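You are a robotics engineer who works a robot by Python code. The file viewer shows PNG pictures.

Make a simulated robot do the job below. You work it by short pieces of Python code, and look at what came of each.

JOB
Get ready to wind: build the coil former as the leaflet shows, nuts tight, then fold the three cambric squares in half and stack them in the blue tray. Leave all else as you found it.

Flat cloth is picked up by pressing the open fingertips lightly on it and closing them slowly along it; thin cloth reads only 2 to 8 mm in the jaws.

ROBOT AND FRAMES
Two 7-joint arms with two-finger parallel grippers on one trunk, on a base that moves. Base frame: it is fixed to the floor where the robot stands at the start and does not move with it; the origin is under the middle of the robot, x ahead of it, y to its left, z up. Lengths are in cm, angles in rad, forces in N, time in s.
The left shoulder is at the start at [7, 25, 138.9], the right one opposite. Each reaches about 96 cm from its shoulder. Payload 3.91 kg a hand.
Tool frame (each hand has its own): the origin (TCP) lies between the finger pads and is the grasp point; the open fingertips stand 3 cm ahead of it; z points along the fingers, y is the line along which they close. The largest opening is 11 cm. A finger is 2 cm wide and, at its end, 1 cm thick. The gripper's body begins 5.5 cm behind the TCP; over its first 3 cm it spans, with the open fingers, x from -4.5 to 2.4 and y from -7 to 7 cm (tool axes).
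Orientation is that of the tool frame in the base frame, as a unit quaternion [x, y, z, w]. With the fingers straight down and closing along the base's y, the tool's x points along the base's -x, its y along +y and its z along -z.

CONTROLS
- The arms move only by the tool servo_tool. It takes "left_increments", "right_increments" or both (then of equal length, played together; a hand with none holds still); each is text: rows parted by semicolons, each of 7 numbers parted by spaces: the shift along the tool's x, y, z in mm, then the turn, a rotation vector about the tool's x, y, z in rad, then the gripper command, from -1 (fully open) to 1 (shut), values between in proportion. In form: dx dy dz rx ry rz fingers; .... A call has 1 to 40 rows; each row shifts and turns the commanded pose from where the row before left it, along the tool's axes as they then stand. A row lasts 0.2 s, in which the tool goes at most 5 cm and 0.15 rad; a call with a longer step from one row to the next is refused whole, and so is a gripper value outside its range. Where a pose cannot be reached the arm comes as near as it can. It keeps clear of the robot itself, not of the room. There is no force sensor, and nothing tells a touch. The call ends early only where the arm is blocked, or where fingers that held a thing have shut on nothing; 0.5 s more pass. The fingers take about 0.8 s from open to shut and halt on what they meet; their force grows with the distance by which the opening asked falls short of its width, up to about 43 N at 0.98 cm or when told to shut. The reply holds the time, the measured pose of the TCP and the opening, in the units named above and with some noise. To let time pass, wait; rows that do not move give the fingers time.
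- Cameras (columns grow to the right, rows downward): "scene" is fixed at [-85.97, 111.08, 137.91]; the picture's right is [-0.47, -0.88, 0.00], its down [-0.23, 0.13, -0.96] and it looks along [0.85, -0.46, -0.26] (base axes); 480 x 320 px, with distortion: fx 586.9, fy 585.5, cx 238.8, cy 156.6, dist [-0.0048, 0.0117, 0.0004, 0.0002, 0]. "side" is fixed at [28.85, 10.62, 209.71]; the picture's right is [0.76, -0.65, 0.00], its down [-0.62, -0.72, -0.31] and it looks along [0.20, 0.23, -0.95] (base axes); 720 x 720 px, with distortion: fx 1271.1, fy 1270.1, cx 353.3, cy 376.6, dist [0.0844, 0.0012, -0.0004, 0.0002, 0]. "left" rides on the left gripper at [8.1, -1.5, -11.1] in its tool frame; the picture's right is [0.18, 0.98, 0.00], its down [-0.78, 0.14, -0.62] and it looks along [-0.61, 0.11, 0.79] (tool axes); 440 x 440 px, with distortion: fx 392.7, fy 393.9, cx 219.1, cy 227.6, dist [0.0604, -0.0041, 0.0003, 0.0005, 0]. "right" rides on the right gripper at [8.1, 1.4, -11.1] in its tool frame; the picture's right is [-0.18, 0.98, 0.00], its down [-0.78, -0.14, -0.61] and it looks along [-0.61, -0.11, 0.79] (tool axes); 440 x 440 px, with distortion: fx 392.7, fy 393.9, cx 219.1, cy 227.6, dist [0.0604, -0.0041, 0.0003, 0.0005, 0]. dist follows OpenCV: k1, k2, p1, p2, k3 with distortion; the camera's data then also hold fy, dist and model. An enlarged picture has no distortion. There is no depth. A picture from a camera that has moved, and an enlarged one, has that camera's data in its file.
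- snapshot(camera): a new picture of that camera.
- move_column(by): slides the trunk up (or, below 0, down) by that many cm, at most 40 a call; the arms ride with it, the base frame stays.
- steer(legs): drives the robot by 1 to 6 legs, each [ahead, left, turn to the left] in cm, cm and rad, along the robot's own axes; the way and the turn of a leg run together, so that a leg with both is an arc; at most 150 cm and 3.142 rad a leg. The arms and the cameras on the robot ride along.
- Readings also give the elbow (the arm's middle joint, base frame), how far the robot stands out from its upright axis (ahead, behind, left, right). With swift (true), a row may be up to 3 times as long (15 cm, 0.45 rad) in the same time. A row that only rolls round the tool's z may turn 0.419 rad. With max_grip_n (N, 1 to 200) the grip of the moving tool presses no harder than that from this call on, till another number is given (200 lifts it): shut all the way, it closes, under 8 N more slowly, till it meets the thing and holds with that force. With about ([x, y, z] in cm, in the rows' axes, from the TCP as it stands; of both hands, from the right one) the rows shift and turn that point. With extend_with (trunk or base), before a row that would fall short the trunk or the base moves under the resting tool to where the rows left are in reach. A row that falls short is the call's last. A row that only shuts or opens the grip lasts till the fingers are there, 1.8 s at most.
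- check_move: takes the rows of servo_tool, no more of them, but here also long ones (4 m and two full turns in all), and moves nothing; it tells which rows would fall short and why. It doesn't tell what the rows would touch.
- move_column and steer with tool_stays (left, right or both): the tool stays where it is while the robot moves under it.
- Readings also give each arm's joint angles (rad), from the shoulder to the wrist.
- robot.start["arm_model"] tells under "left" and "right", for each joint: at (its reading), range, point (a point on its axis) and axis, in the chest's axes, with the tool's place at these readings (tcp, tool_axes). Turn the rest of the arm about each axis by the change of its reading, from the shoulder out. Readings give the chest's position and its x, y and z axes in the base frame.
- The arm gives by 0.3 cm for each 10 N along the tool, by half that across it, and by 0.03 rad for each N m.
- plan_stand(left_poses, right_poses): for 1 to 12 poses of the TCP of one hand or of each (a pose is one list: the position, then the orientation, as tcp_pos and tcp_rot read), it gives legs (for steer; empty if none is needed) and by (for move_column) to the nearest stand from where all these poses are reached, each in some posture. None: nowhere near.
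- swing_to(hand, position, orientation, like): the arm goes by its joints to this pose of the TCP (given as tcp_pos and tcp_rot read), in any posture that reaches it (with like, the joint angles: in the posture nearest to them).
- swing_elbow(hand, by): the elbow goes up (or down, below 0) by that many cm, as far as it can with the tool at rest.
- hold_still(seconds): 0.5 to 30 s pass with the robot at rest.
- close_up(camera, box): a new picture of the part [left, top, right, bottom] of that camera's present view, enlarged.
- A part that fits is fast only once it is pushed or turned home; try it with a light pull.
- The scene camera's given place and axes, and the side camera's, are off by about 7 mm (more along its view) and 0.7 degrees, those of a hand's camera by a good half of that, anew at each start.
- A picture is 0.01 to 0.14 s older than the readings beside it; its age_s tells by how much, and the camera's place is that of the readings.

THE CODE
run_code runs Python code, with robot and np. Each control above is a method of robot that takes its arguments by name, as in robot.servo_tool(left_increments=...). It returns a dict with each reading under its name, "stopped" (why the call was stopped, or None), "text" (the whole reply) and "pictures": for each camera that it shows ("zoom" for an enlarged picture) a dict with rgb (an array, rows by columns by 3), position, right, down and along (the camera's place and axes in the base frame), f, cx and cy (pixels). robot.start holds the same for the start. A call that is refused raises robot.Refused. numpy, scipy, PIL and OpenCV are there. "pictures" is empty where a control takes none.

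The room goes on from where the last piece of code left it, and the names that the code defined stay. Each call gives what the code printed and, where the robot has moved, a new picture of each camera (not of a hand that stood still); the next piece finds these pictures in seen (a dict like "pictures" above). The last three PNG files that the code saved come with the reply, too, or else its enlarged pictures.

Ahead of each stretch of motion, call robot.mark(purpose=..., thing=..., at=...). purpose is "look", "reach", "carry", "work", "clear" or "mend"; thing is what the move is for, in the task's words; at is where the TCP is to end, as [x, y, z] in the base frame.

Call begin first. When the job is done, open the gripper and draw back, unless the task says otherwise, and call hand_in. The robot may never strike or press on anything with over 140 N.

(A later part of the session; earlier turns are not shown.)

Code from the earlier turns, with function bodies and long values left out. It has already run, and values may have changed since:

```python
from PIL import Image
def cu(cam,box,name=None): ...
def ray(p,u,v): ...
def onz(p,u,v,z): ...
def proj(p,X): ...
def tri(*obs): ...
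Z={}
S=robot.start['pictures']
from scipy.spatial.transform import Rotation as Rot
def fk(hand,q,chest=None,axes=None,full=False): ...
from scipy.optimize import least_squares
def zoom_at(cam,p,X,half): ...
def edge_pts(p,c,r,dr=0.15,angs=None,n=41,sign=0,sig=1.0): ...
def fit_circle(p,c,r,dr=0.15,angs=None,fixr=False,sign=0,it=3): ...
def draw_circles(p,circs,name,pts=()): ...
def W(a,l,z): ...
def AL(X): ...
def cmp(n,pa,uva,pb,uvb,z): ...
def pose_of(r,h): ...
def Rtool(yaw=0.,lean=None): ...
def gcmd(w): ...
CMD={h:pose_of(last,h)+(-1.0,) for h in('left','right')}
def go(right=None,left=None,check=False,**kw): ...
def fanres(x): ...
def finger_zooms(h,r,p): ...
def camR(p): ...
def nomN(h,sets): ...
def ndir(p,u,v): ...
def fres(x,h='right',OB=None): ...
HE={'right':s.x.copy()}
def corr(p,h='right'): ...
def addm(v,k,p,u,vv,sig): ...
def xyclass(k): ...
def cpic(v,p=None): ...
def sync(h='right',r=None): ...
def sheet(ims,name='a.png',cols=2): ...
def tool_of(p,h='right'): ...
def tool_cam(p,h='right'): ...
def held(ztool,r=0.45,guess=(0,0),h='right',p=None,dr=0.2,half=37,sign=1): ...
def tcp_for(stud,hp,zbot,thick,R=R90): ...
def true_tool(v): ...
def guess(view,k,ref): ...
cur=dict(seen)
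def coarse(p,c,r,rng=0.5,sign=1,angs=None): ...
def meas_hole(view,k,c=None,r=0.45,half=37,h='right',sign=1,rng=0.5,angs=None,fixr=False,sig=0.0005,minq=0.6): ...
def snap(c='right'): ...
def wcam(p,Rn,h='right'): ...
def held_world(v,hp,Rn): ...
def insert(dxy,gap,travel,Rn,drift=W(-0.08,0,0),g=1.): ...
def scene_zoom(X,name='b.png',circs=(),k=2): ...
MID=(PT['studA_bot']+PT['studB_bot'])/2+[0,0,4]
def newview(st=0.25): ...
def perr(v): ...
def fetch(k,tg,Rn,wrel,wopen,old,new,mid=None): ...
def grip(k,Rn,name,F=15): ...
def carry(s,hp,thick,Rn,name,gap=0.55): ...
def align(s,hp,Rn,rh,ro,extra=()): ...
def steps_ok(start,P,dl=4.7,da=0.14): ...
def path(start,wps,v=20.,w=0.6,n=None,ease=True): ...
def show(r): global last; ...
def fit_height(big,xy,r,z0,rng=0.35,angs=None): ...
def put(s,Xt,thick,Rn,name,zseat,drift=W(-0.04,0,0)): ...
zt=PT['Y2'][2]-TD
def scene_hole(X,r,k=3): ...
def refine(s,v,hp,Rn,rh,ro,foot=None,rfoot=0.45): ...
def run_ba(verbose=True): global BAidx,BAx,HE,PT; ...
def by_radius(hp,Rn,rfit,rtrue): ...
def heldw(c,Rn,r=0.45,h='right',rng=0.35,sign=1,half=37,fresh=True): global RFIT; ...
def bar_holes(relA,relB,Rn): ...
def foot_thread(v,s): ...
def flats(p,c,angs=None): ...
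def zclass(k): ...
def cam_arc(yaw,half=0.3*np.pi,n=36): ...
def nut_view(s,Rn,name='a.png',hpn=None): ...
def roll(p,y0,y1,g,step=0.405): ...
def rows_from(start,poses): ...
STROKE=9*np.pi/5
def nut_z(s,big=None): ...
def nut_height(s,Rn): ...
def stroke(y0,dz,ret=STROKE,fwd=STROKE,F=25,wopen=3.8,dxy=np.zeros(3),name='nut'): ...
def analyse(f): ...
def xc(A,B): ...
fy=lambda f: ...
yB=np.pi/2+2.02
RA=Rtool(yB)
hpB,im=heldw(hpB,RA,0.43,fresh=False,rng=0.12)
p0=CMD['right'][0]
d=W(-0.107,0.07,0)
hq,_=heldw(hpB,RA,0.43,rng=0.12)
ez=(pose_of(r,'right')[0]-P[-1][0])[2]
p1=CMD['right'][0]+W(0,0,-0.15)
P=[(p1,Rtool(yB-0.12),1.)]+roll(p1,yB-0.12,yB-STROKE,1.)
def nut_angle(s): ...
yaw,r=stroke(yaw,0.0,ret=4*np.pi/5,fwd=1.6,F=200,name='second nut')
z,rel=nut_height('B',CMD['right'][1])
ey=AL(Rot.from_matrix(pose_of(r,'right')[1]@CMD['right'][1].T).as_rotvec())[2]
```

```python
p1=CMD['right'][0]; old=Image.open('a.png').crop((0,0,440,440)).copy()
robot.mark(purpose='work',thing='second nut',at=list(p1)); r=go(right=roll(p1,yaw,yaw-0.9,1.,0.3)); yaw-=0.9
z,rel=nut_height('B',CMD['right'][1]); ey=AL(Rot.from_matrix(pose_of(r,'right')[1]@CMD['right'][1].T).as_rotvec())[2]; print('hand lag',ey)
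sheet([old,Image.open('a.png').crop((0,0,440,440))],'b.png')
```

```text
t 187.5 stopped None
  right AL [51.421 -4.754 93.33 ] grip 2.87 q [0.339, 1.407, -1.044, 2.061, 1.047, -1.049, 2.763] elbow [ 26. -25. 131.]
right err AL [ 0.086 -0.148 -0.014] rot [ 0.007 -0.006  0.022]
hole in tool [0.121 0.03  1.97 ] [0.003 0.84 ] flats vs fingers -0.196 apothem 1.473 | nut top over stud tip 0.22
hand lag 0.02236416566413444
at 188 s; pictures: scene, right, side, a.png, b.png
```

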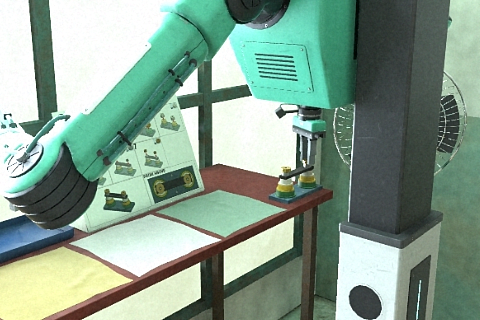

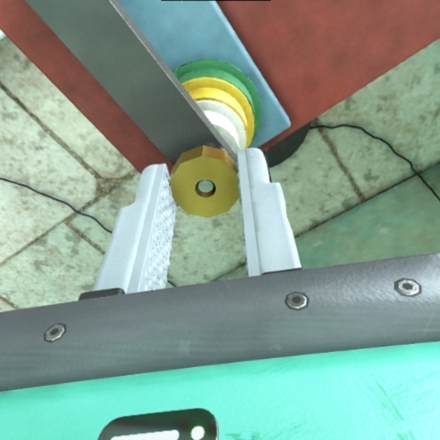

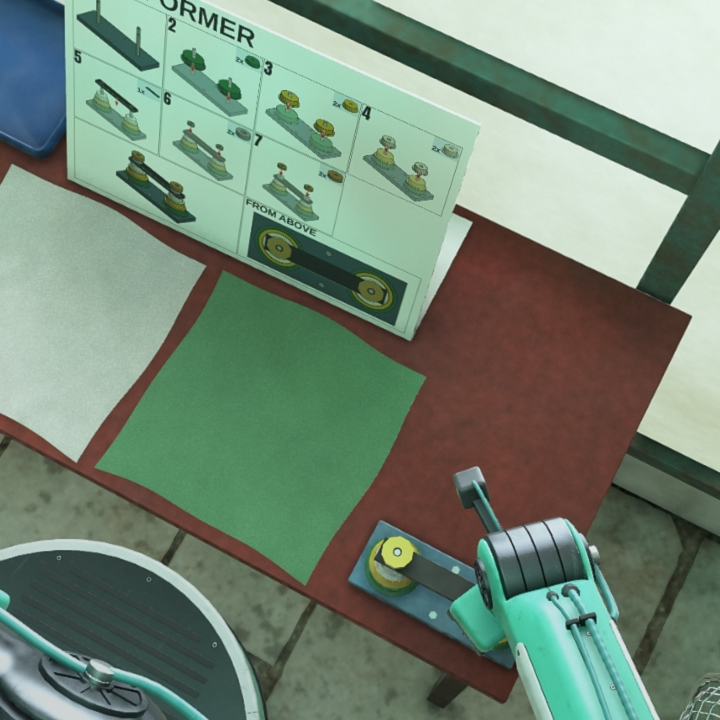

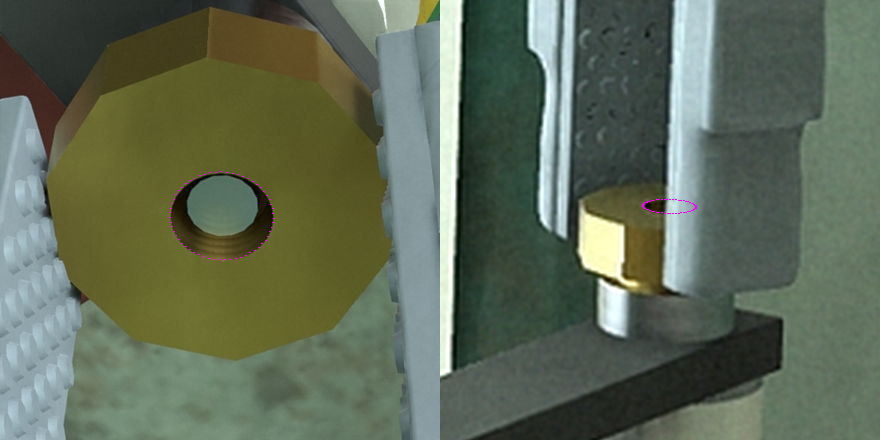

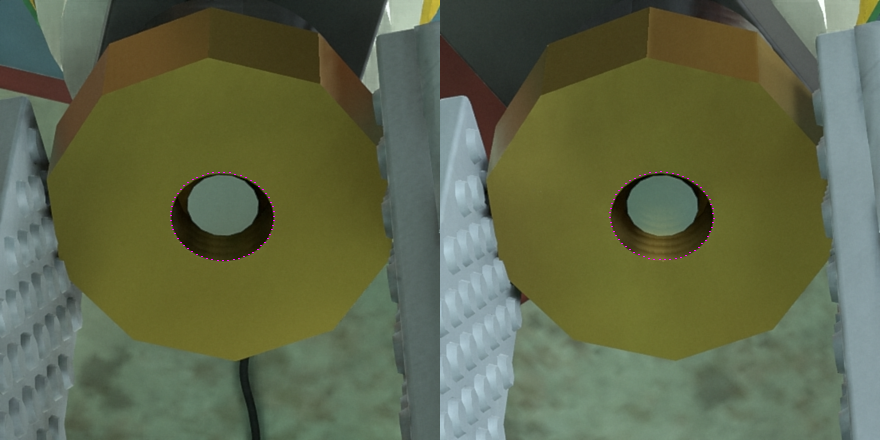

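```python
old=Image.open('a.png').crop((0,0,440,440)).copy()
robot.mark(purpose='work',thing='second nut',at=list(p1)); r=go(right=roll(p1,yaw,yaw-0.22,1.,0.12)); yaw-=0.22
z,rel=nut_height('B',CMD['right'][1]); ey=AL(Rot.from_matrix(pose_of(r,'right')[1]@CMD['right'][1].T).as_rotvec())[2]; print('hand lag',ey)
sheet([old,Image.open('a.png').crop((0,0,440,440))],'b.png')
```

```text
t 188.3 stopped None
  right AL [51.434 -4.748 93.32 ] grip 2.87 q [0.407, 1.41, -1.117, 2.061, 1.047, -1.047, 3.0] elbow [ 27. -25. 132.]
right err AL [ 0.099 -0.142 -0.024] rot [ 0.001 -0.004  0.018]
hole in tool [0.114 0.028 1.97 ] [0.003 0.84 ] flats vs fingers 0.133 apothem 1.460 | nut top over stud tip 0.01
hand lag 0.01759374078955803
at 188 s; pictures: scene, right, side, a.png, b.png
```

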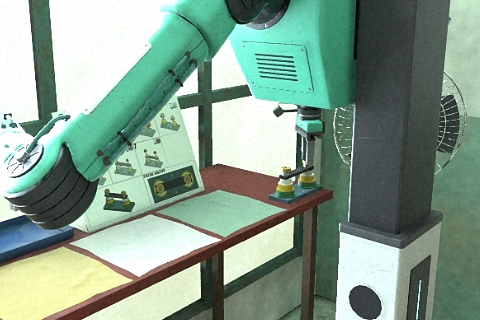

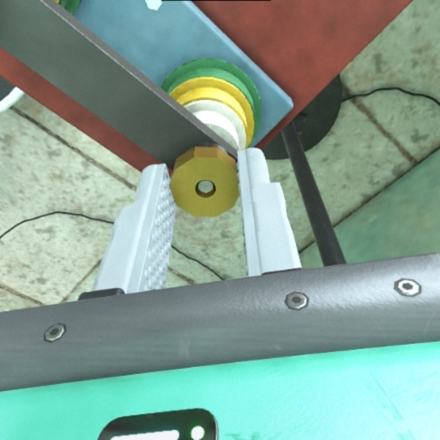

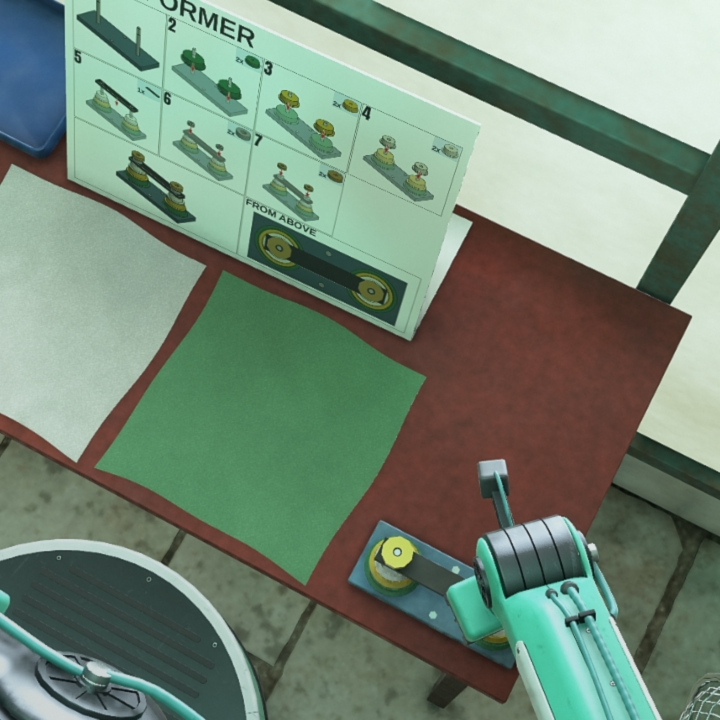

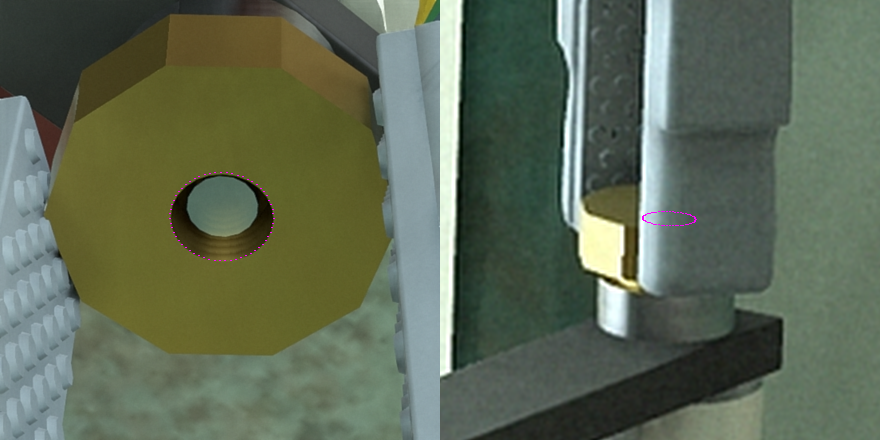

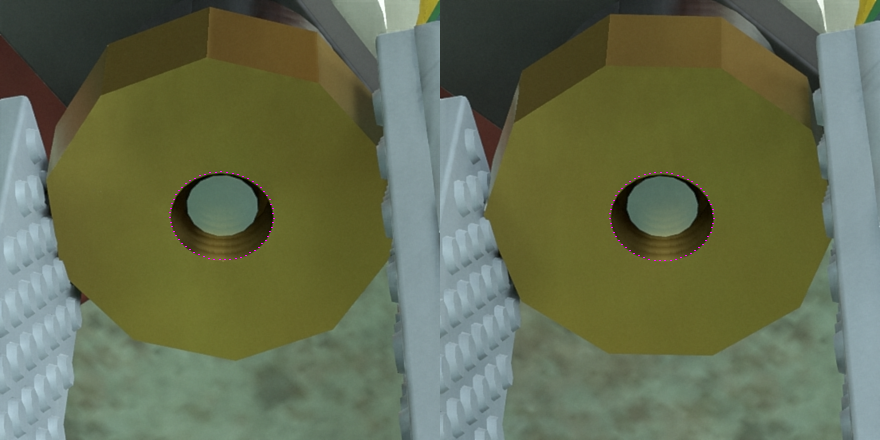

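```python
Rn=CMD['right'][1]; p=snap(); zp0=wcam(zoom_at('right',wcam(p,Rn),Rn@np.array([0,0,2.1]),45),Rn); Image.fromarray(zp0['rgb']).save('t.png'); _=analyse('t.png')
sd=cpic('side',Z['gcl']); zc_=zt+0.1
GC=[onz(sd,*uv,zc_) for uv in[(452,670),(692,254),(285,40),(29,435)]]; print('green',[AL(c) for c in GC])
print('green mids',[AL(onz(sd,*uv,zc_)) for uv in[(583,470),(490,130),(160,228),(240,540)]])
sd=cpic('side'); print('white',[AL(onz(sd,*uv,zc_)) for uv in[(79,462),(207,265),(12,164)]])
sc=cpic('scene',Z['scL']); print('white sc',[AL(onz(sc,*uv,zc_)) for uv in[(297,227),(472,150),(322,95),(148,156)]]); print('yellow sc',[AL(onz(sc,*uv,zc_)) for uv in[(284,235),(135,163)]])
print('tray near right rim',AL(tri((sc,158,123),(cpic('side',Z['tray1']),122,452))[0]))
for n,uv in dict(far_right=(76,91),near_right=(158,123),near=(0,177),far=(0,110)).items(): print(n,[AL(onz(sc,*uv,z)) for z in(84.5,85)])
Image.fromarray(Z['scL']['rgb']).resize((1440,960),Image.LANCZOS).save('a.png')
pl=snap('left'); Image.fromarray(pl['rgb']).resize((880,880),Image.LANCZOS).save('b.png')
Z['fL1']=cu('left',[10,95,110,195]); Z['fL2']=cu('left',[310,145,410,245]); sheet([Image.fromarray(Z['fL1']['rgb']),Image.fromarray(Z['fL2']['rgb'])],'c.png')
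```

```text
t.png tip depth 0.18388514180212148 [0.114 0.026 0.   ] (0.0030644794021429944, 1.0)
green [array([45.88 , 13.239, 82.262]), array([70.971, 12.618, 82.262]), array([71.456, 37.566, 82.262]), array([46.222, 38.201, 82.262])]
green mids [array([57.991, 12.244, 82.262]), array([72.1  , 25.309, 82.262]), array([59.045, 38.023, 82.262]), array([46.591, 25.884, 82.262])]
white [array([45.988, 39.892, 82.262]), array([71.156, 39.374, 82.262]), array([71.455, 64.318, 82.262])]
white sc [array([46.275, 64.889, 82.262]), array([45.545, 40.341, 82.262]), array([70.947, 39.424, 82.262]), array([71.613, 64.073, 82.262])]
yellow sc [array([45.963, 66.767, 82.262]), array([71.103, 66.061, 82.262])]
tray near right rim [73.492 61.234 84.726]
far_right [array([90.053, 61.158, 84.5  ]), array([88.831, 61.865, 85.   ])]
near_right [array([74.005, 60.911, 84.5  ]), array([72.934, 61.62 , 85.   ])]
near [array([74.11 , 79.553, 84.5  ]), array([73.038, 80.086, 85.   ])]
far [array([91.257, 70.119, 84.5  ]), array([90.023, 70.741, 85.   ])]
at 188 s; pictures: a.png, b.png, c.png
```

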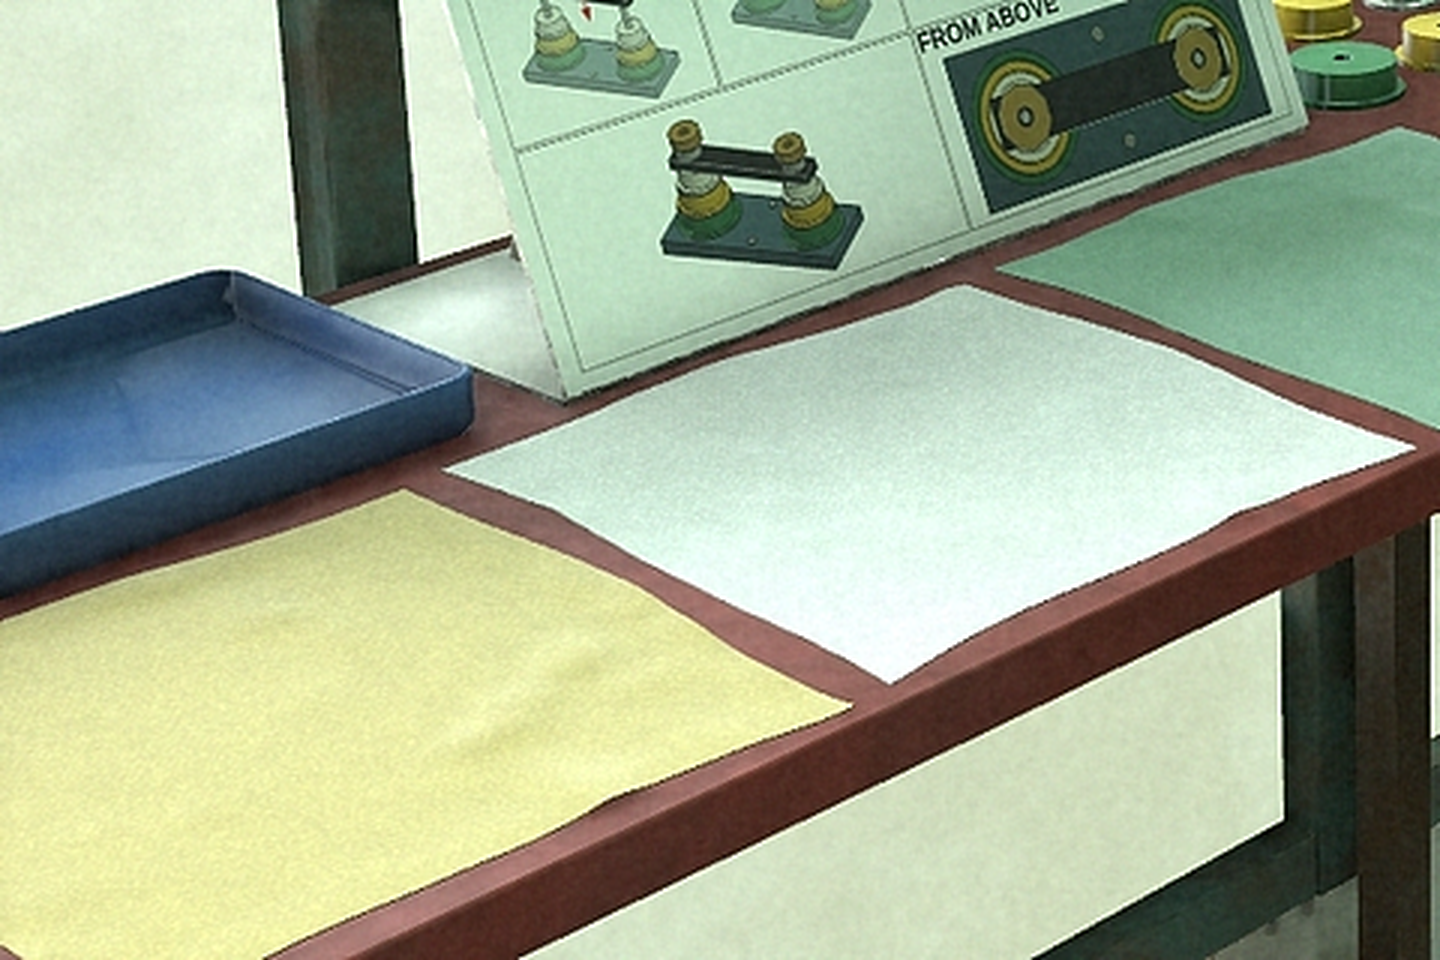

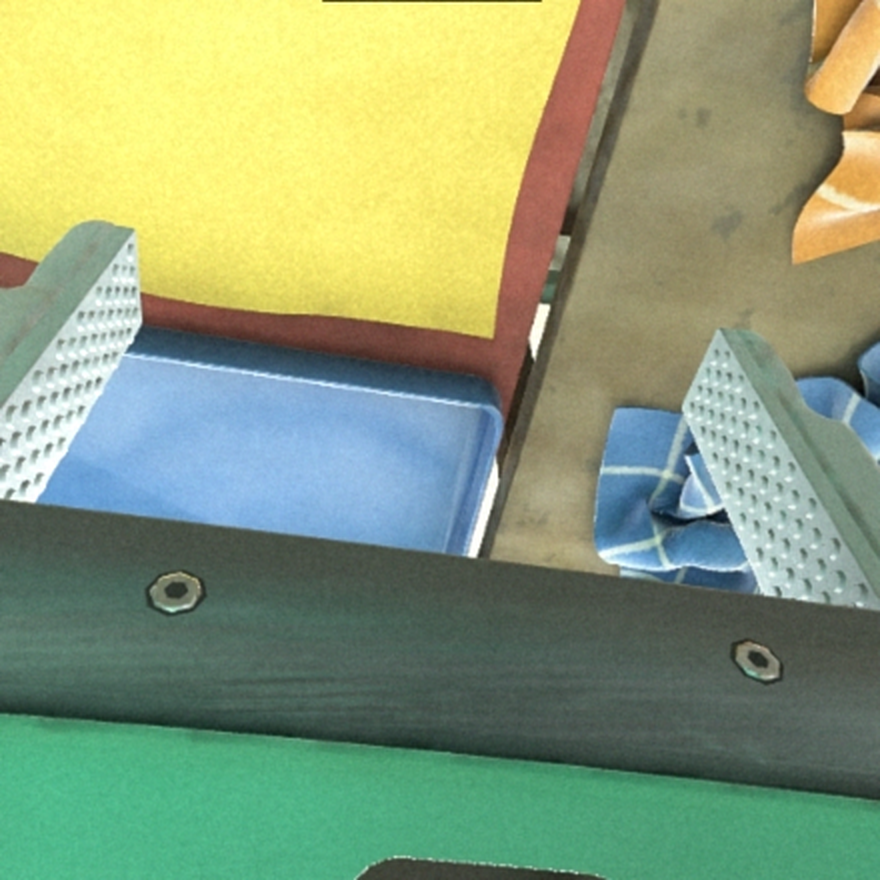

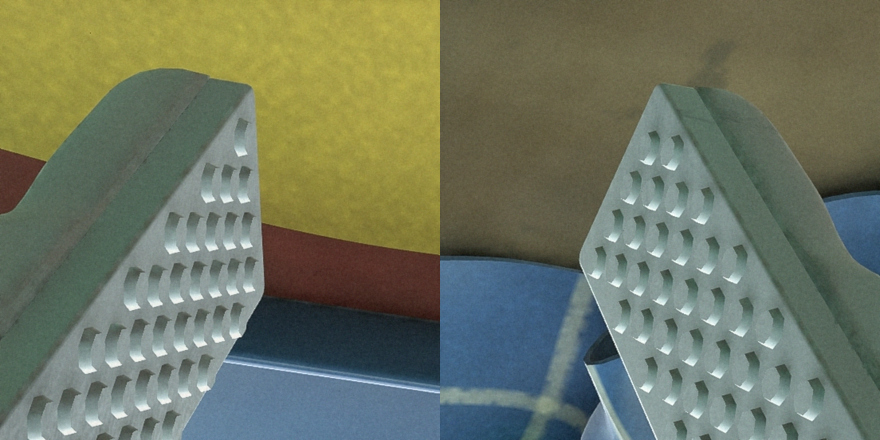

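```python
FL=[(ndir(Z['fL1'],252,85),1,-1,10.99),(ndir(Z['fL1'],263,297),-1,-1,10.99),(ndir(Z['fL2'],215,85),1,1,10.99),(ndir(Z['fL2'],139,262),-1,1,10.99)]
def fl(x): 
    r_=fres(np.r_[x,HE['right'][6:]],'left',FL); return r_[:-2]
s=least_squares(fl,np.zeros(6)); print(s.x,s.fun); HE['left']=np.r_[s.x,HE['right'][6:]]
pl=corr(cur['left'],'left')
print('yellow far-left',AL(onz(pl,247,169,zc_)),'yellow left edge',AL(onz(pl,290,0,zc_)),AL(onz(pl,257,105,zc_)),'tray rim',AL(onz(pl,65,177.5,84.7)),AL(onz(pl,245,203,84.7)),AL(onz(pl,236,275,84.7)))
ps=corr(S['left'],'left'); print('green corners from left cam',AL(onz(ps,70,205,zc_)),AL(onz(ps,360,161,zc_)))
SHOW=['left','right']
YC=-np.pi/2-0.022; RC=Rtool(YC)
gR=W(58.5,15.2,zt+3); gL=W(58.95,35.6,zt+3); g6=gcmd(6.0)
p0=CMD['right'][0]; g=gcmd(4.1); up=p0.copy(); up[2]=95.3
wr=[(up,Rtool(yaw+0.1),g),(W(55.5,4,95.3),Rtool(yaw+0.45),g6),(gR+W(0,-1,5),RC,g6),(gR+[0,0,1.3],RC,g6)]
wl=[(W(60,60,96),Rtool(-0.85),gcmd(8)),(gL+W(0,2.5,5),Rtool(YC+0.08),g6),(gL+[0,0,1.3],RC,g6)]
CMD['left']=(pose_of(last,'left')[0],CMD['left'][1],-1.)
PL=path(CMD['left'],wl,v=20,w=0.65); PR=path((p0,Rtool(yaw),g),wr,n=len(PL)); print(len(PL),len(PR))
c=go(right=PR,left=PL,check=True)
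```

```text
[-0.63   0.288  0.178 -0.002  0.     0.001] [-0.032  0.163  0.265 -0.001  1.136 -0.734 -1.451  0.654 -1.575  0.72   0.445 -0.304  0.02   0.075]
yellow far-left [71.255 91.175 82.262] yellow left edge [58.976 91.23  82.262] [65.837 90.74  82.262] tray rim [73.06  77.067 84.7  ] [73.015 91.252 84.7  ] [81.218 92.154 84.7  ]
green corners from left cam [70.749 12.433 82.262] [71.372 37.524 82.262]
18 18
every row is in reach
at 188 s; pictures: scene, side
```

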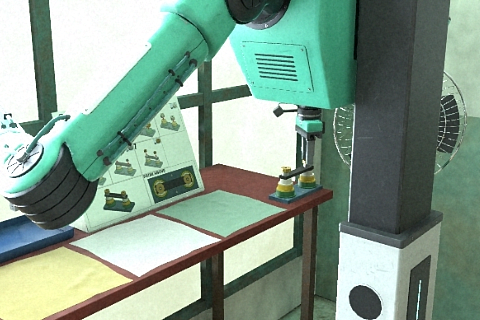

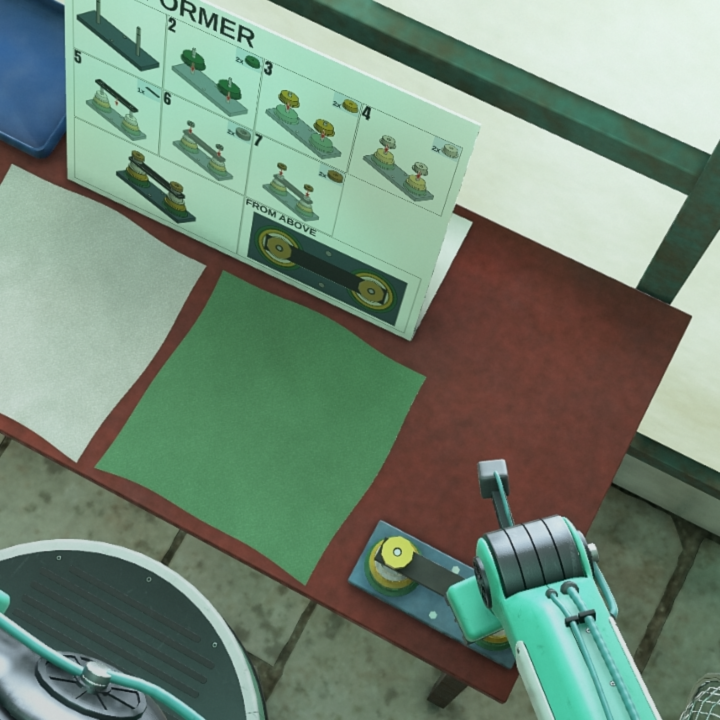

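```python
robot.mark(purpose='clear',thing='second nut',at=list(p0)); r=go(right=[(p0,Rtool(yaw),g)])
robot.mark(purpose='reach',thing='green cambric square',at=list(gR+[0,0,1.3])); r=go(right=PR,left=PL)
def tips(h,r=None):
    p,R=pose_of(r or last,h); w=(r or last)[h+'_grip_width']
    return [p+R@np.array([x,y*(w/2+0.08),3.]) for y in(-1,1) for x in(-1,1)]
def scene_box(X,half,name,pts=(),k=2,cam='scene'):
    zs=zoom_at(cam,cpic(cam),X,half); sc=cpic(cam,zs); H_,W_=zs['rgb'].shape[:2]
    big=dict(sc); big['rgb']=np.array(Image.fromarray(zs['rgb']).resize((W_*k,H_*k),Image.LANCZOS)); big['f']=sc['f']*k; big['cx']=sc['cx']*k+(k-1)/2; big['cy']=sc['cy']*k+(k-1)/2
    draw_circles(big,[],name,pts); return big
_=scene_box(gL,40,'a.png',tips('left')); _=scene_box(gR,40,'b.png',tips('right')); _=scene_box(MID+[0,0,2],40,'c.png')
```

```text
t 189.5 stopped None
  left AL [ 62.933  87.153 100.29 ] grip 10.99 q [0.061, 0.885, -0.059, 1.852, 0.906, -1.758, 0.257] elbow [ 27.  95. 114.]
  right AL [51.423 -4.668 93.27 ] grip 4.06 q [0.407, 1.407, -1.117, 2.059, 1.047, -1.049, 3.009] elbow [ 27. -25. 132.]
right err AL [ 0.087 -0.062 -0.074] rot [ 0.003 -0.003  0.006]
t 194.3 stopped None
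  left AL [58.908 35.669 86.43 ] grip 5.95 q [0.485, 0.168, -1.148, 1.606, 0.506, -1.658, -0.442] elbow [ 42.  69. 104.]
  right AL [58.421 15.126 86.41 ] grip 5.98 q [0.541, 0.838, -1.216, 1.885, 0.806, -1.344, 2.588] elbow [ 38. -14. 115.]
right err AL [-0.079 -0.074 -0.052] rot [0.003 0.002 0.008]
left err AL [-0.042  0.069 -0.032] rot [0.002 0.001 0.006]
at 194 s; pictures: scene, right, left, side, a.png, b.png, c.png
```

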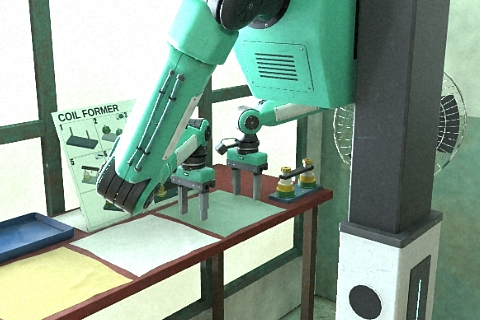

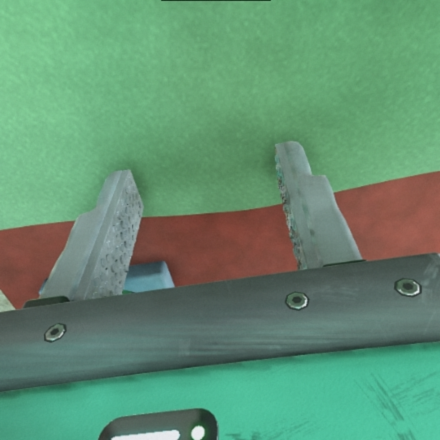

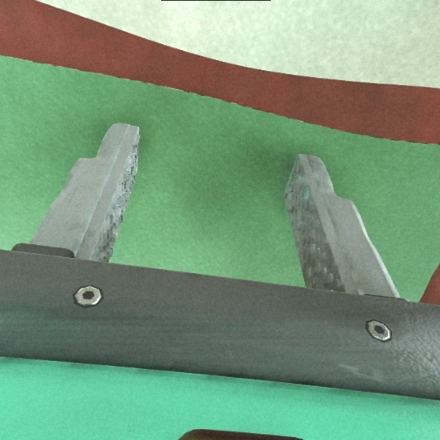

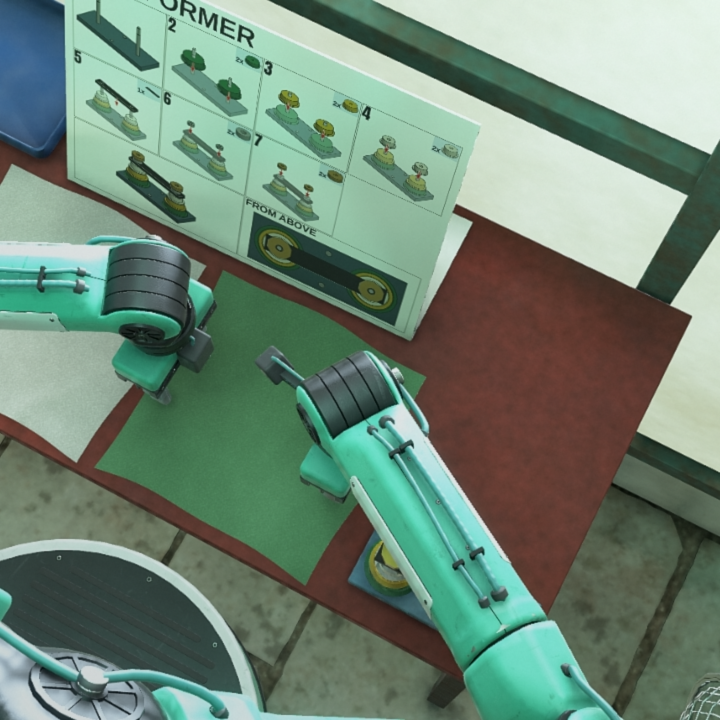

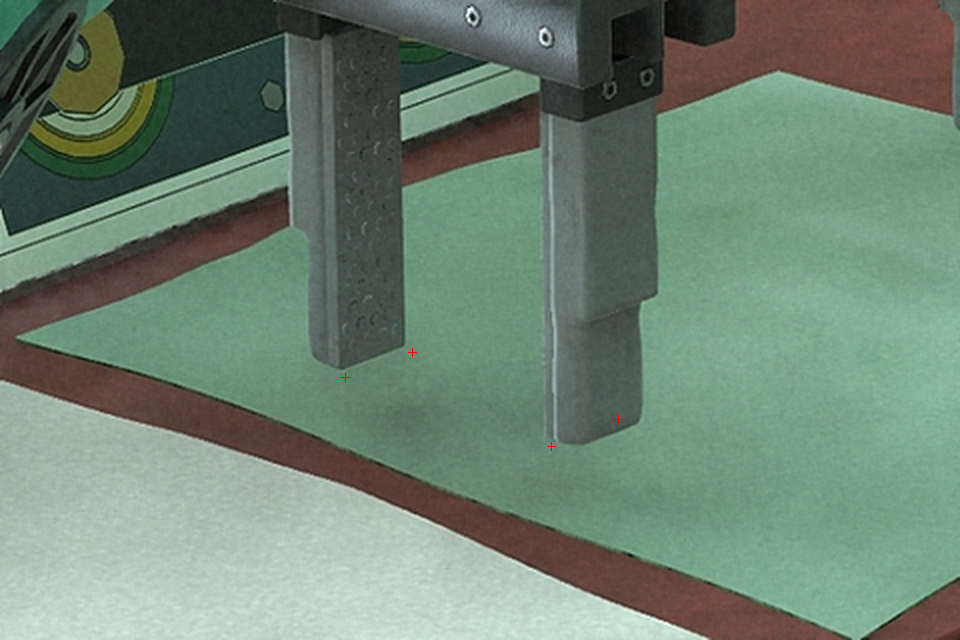

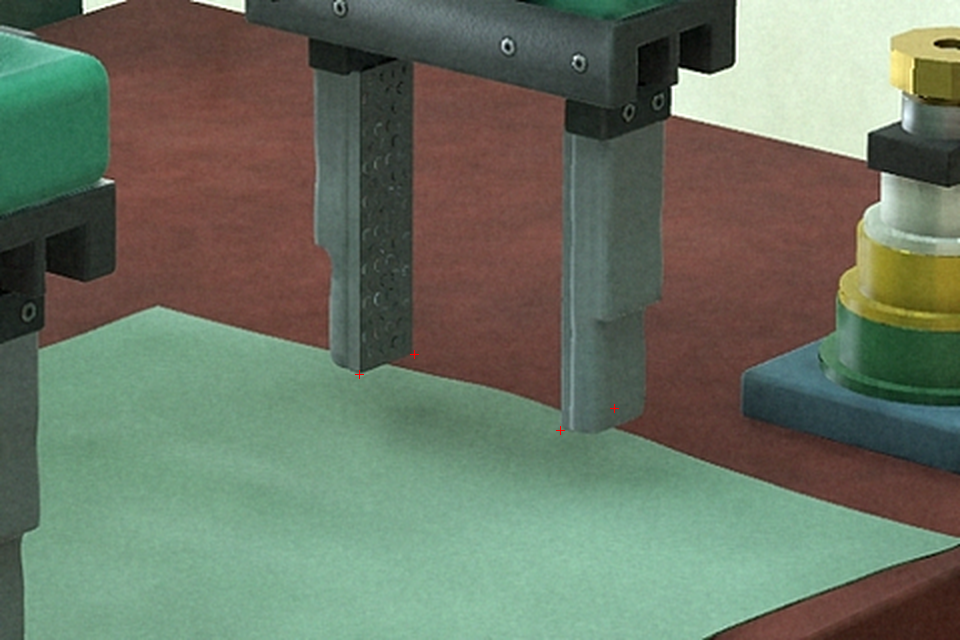

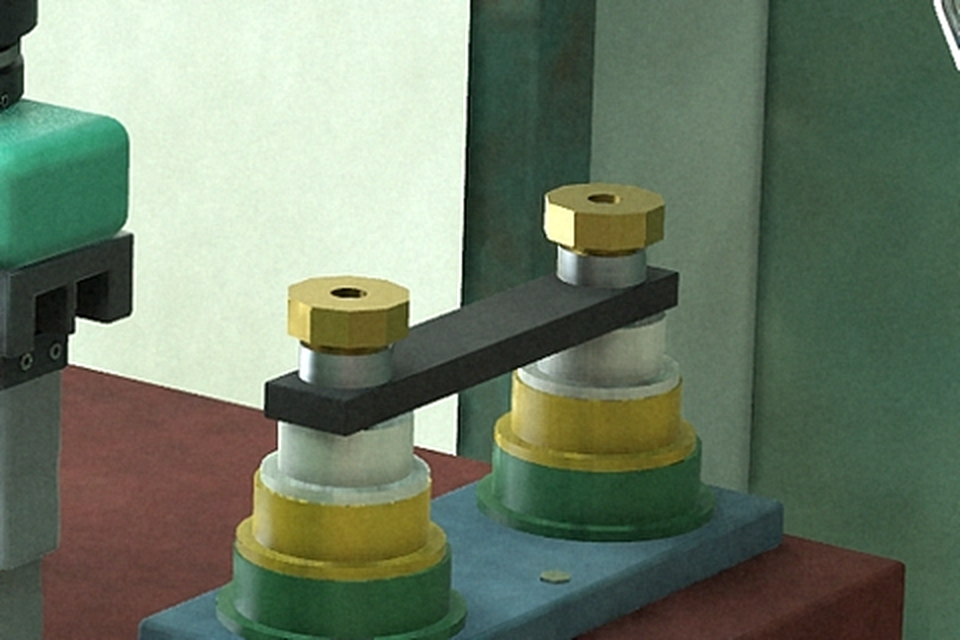

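```python
def both(PR,PL,**kw):
    n=max(len(PR),len(PL)); PR=PR+[PR[-1]]*(n-len(PR)); PL=PL+[PL[-1]]*(n-len(PL)); return go(right=PR,left=PL,**kw)
pR=gR+W(0.05,0.05,-0.03); pL=gL+W(-0.05,-0.08,-0.14)
robot.mark(purpose='reach',thing='green cambric square',at=list(pR))
r=both(path(CMD['right'],[(pR,RC,g6)],n=3),path(CMD['left'],[(pL,RC,g6)],n=3))
ez=[(pose_of(r,h)[0]-CMD[h][0])[2] for h in('right','left')]; print(ez)
_=scene_box(gL,40,'a.png',tips('left'))
```

```text
t 195.2 stopped None
  left AL [58.841 35.609 85.22 ] grip 5.95 q [0.476, 0.164, -1.155, 1.576, 0.494, -1.628, -0.449] elbow [ 42.  69. 104.]
  right AL [58.484 15.122 85.23 ] grip 5.98 q [0.529, 0.826, -1.22, 1.854, 0.792, -1.323, 2.58] elbow [ 38. -14. 115.]
right err AL [-0.066 -0.128  0.098] rot [ 0.003 -0.001  0.01 ]
left err AL [-0.059  0.089  0.198] rot [ 0.002 -0.003  0.006]
[np.float64(0.09796553042930611), np.float64(0.19796553042930043)]
at 195 s; pictures: scene, right, left, side, a.png
```

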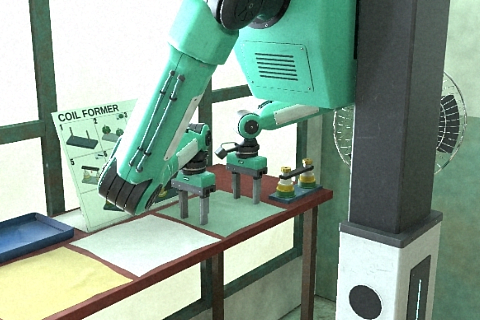

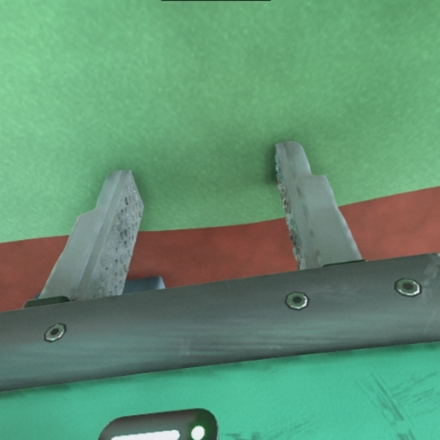

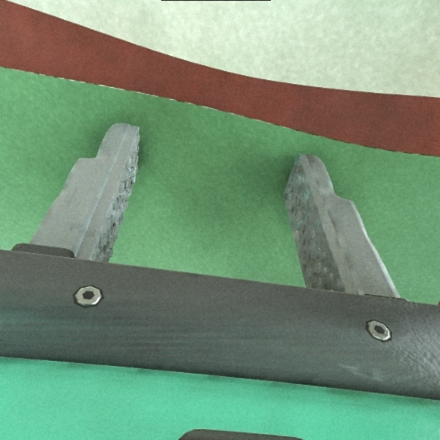

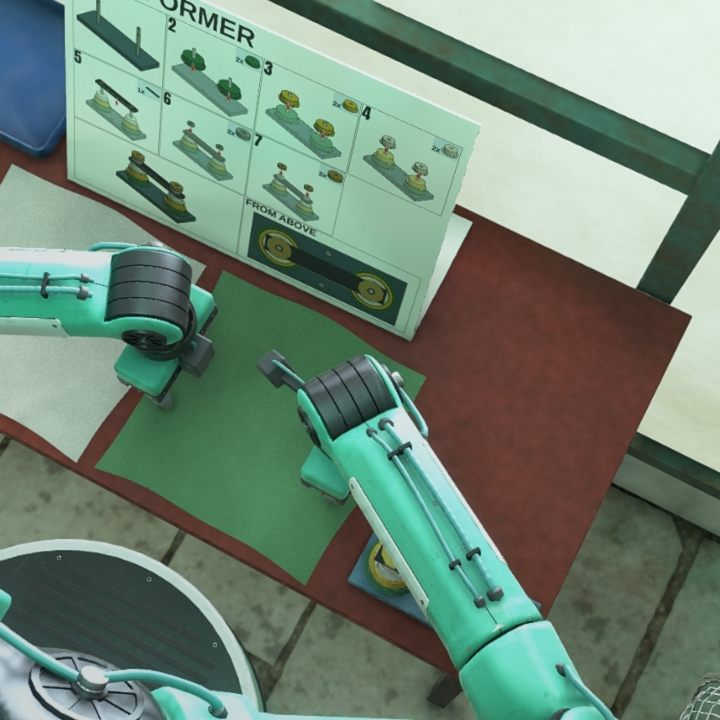

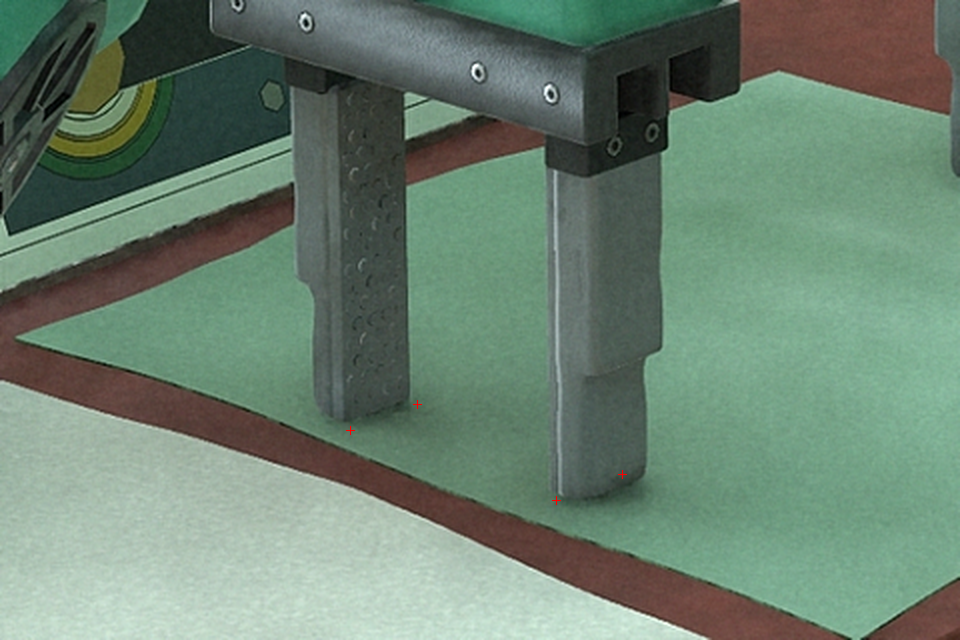

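```python
ws=[5.5,5.0,4.5,4.0,3.5,3.0,2.5,2.0,1.5]
gs=[gcmd(w) for w in ws]+[1.0]
robot.mark(purpose='work',thing='green cambric square',at=list(pR))
r=both([(pR,RC,g) for g in gs],[(pL,RC,g) for g in gs],max_grip_n=30)
_=scene_box((gL+gR)/2,75,'a.png')
```

```text
t 200.2 stopped None
  left AL [58.825 35.541 85.23 ] grip 0.24 q [0.478, 0.162, -1.159, 1.578, 0.492, -1.628, -0.45] elbow [ 42.  69. 104.]
  right AL [58.54  15.154 85.22 ] grip 0.24 q [0.527, 0.826, -1.218, 1.855, 0.789, -1.323, 2.576] elbow [ 38. -14. 115.]
right err AL [-0.01  -0.096  0.088] rot [ 0.002 -0.003  0.012]
left err AL [-0.075  0.021  0.208] rot [ 0.003 -0.005  0.   ]
at 200 s; pictures: scene, right, left, side, a.png
```

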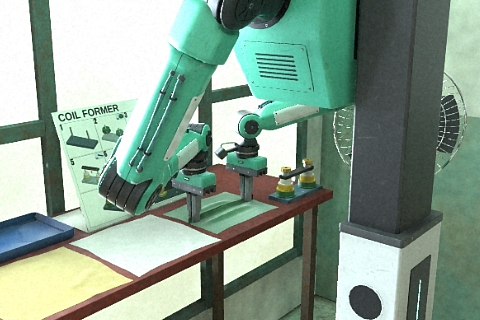

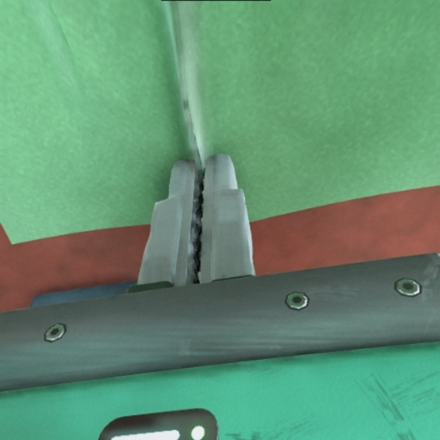

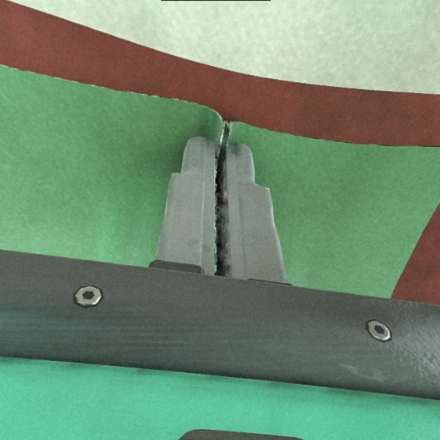

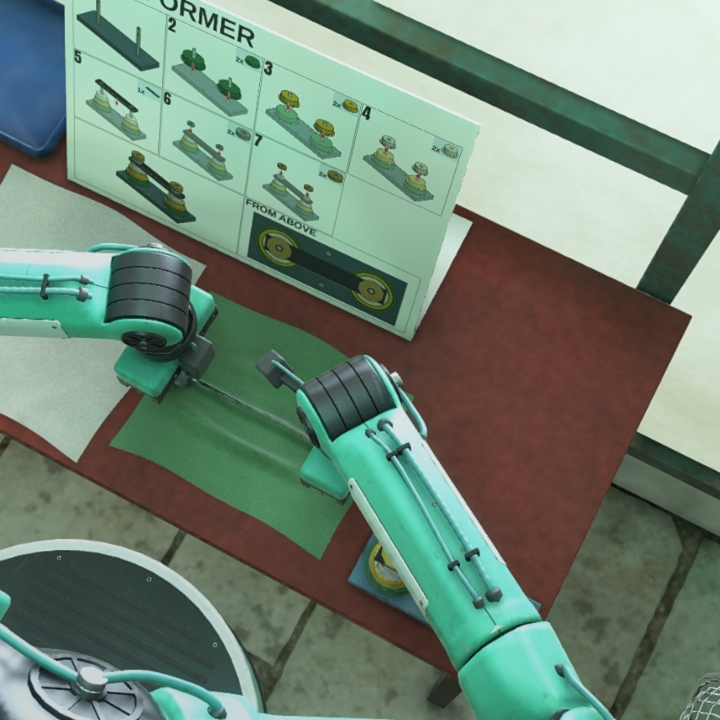

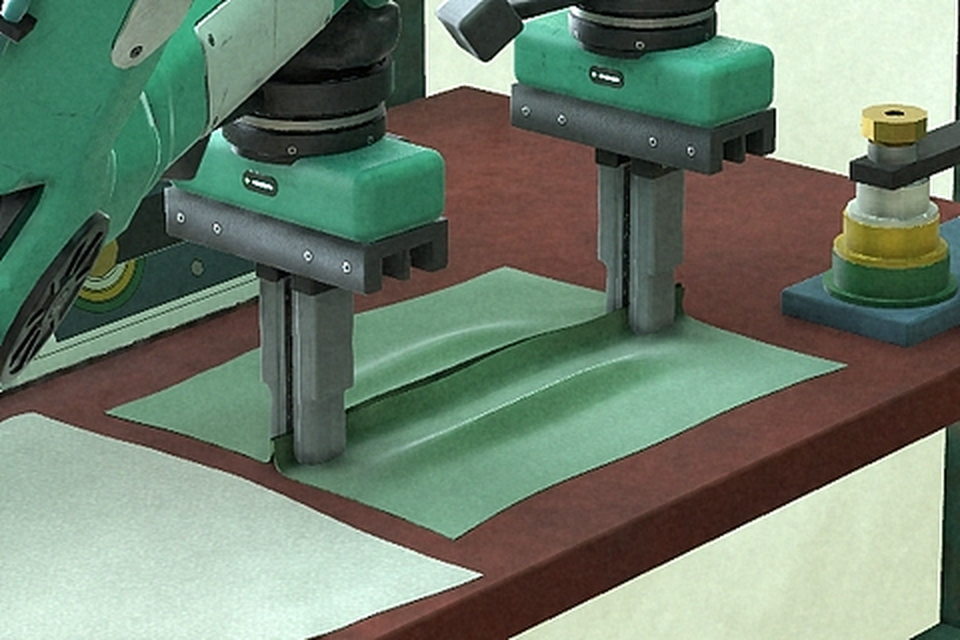

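```python
big=scene_box(gL-[0,0,2.5],40,'a.png',k=3); big=scene_box(gR-[0,0,2.5],40,'b.png',k=2)
sd=cpic('side'); print([AL(onz(sd,*uv,zc_)) for uv in[(319,558),(110,444)]])
bg=scene_box((gL+gR)/2,75,None); print([AL(onz(bg,*uv,zc_)) for uv in[(847,367),(504,266),(106,412),(455,538)]])
pl=snap('left'); Z['t']=cu('left',[180,90,270,180],'c.png')
```

```text
[array([48.834, 13.417, 82.262]), array([49.102, 38.105, 82.262])]
[array([48.489, 13.645, 82.262]), array([68.499, 12.823, 82.262]), array([68.774, 37.398, 82.262]), array([48.892, 38.157, 82.262])]
at 200 s; pictures: a.png, b.png, c.png
```

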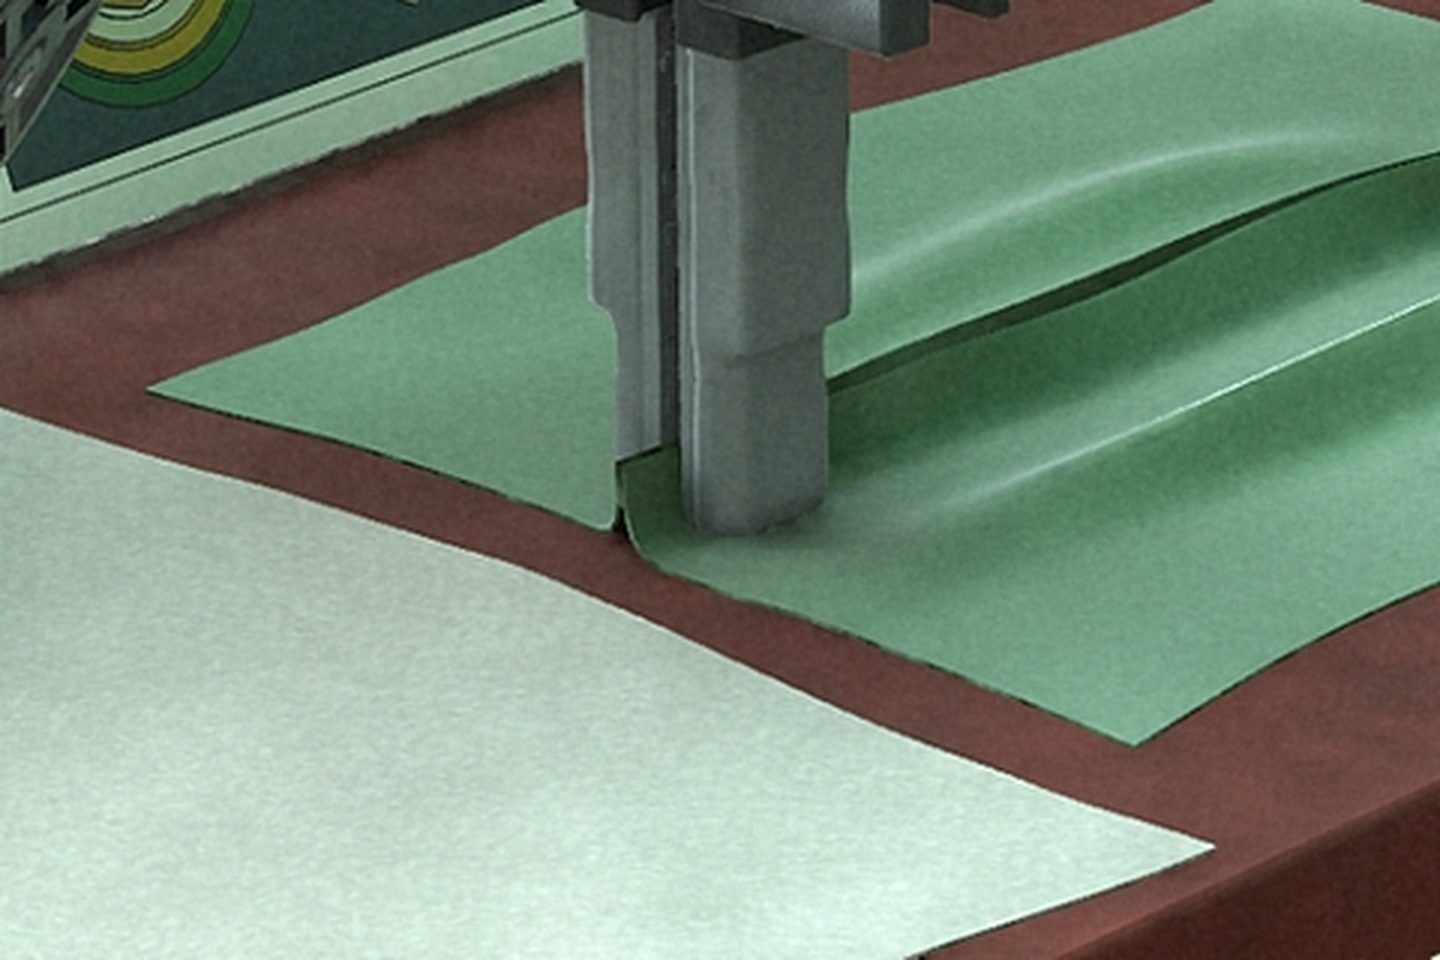

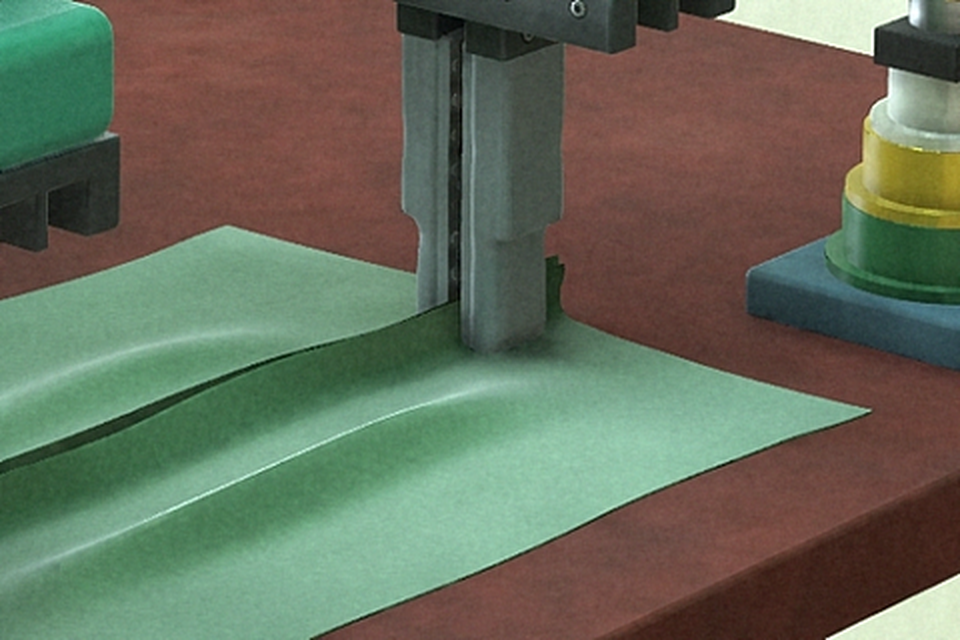

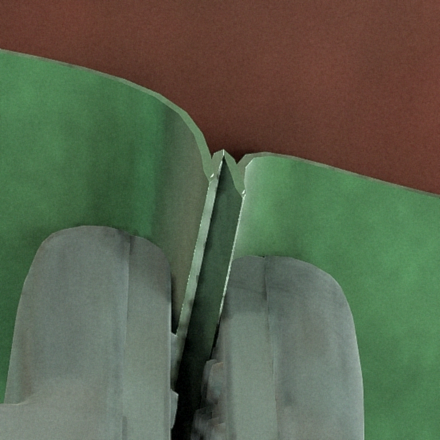

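```python
gs=[gcmd(w) for w in(1.5,2.7,3.9,5.0,6.0)]
robot.mark(purpose='mend',thing='green cambric square',at=list(pR))
r=both([(pR,RC,g) for g in gs],[(pL,RC,g) for g in gs])
_=scene_box((gL+gR)/2,75,'a.png')
```

```text
t 202.4 stopped None
  left AL [58.871 35.576 85.25 ] grip 5.92 q [0.478, 0.164, -1.157, 1.578, 0.494, -1.628, -0.45] elbow [ 42.  69. 104.]
  right AL [58.594 15.154 85.23 ] grip 5.98 q [0.527, 0.826, -1.216, 1.857, 0.785, -1.323, 2.585] elbow [ 38. -14. 115.]
right err AL [ 0.044 -0.096  0.098] rot [ 0.003 -0.008  0.005]
left err AL [-0.029  0.056  0.228] rot [ 0.002 -0.003  0.   ]
at 202 s; pictures: scene, right, left, side, a.png
```

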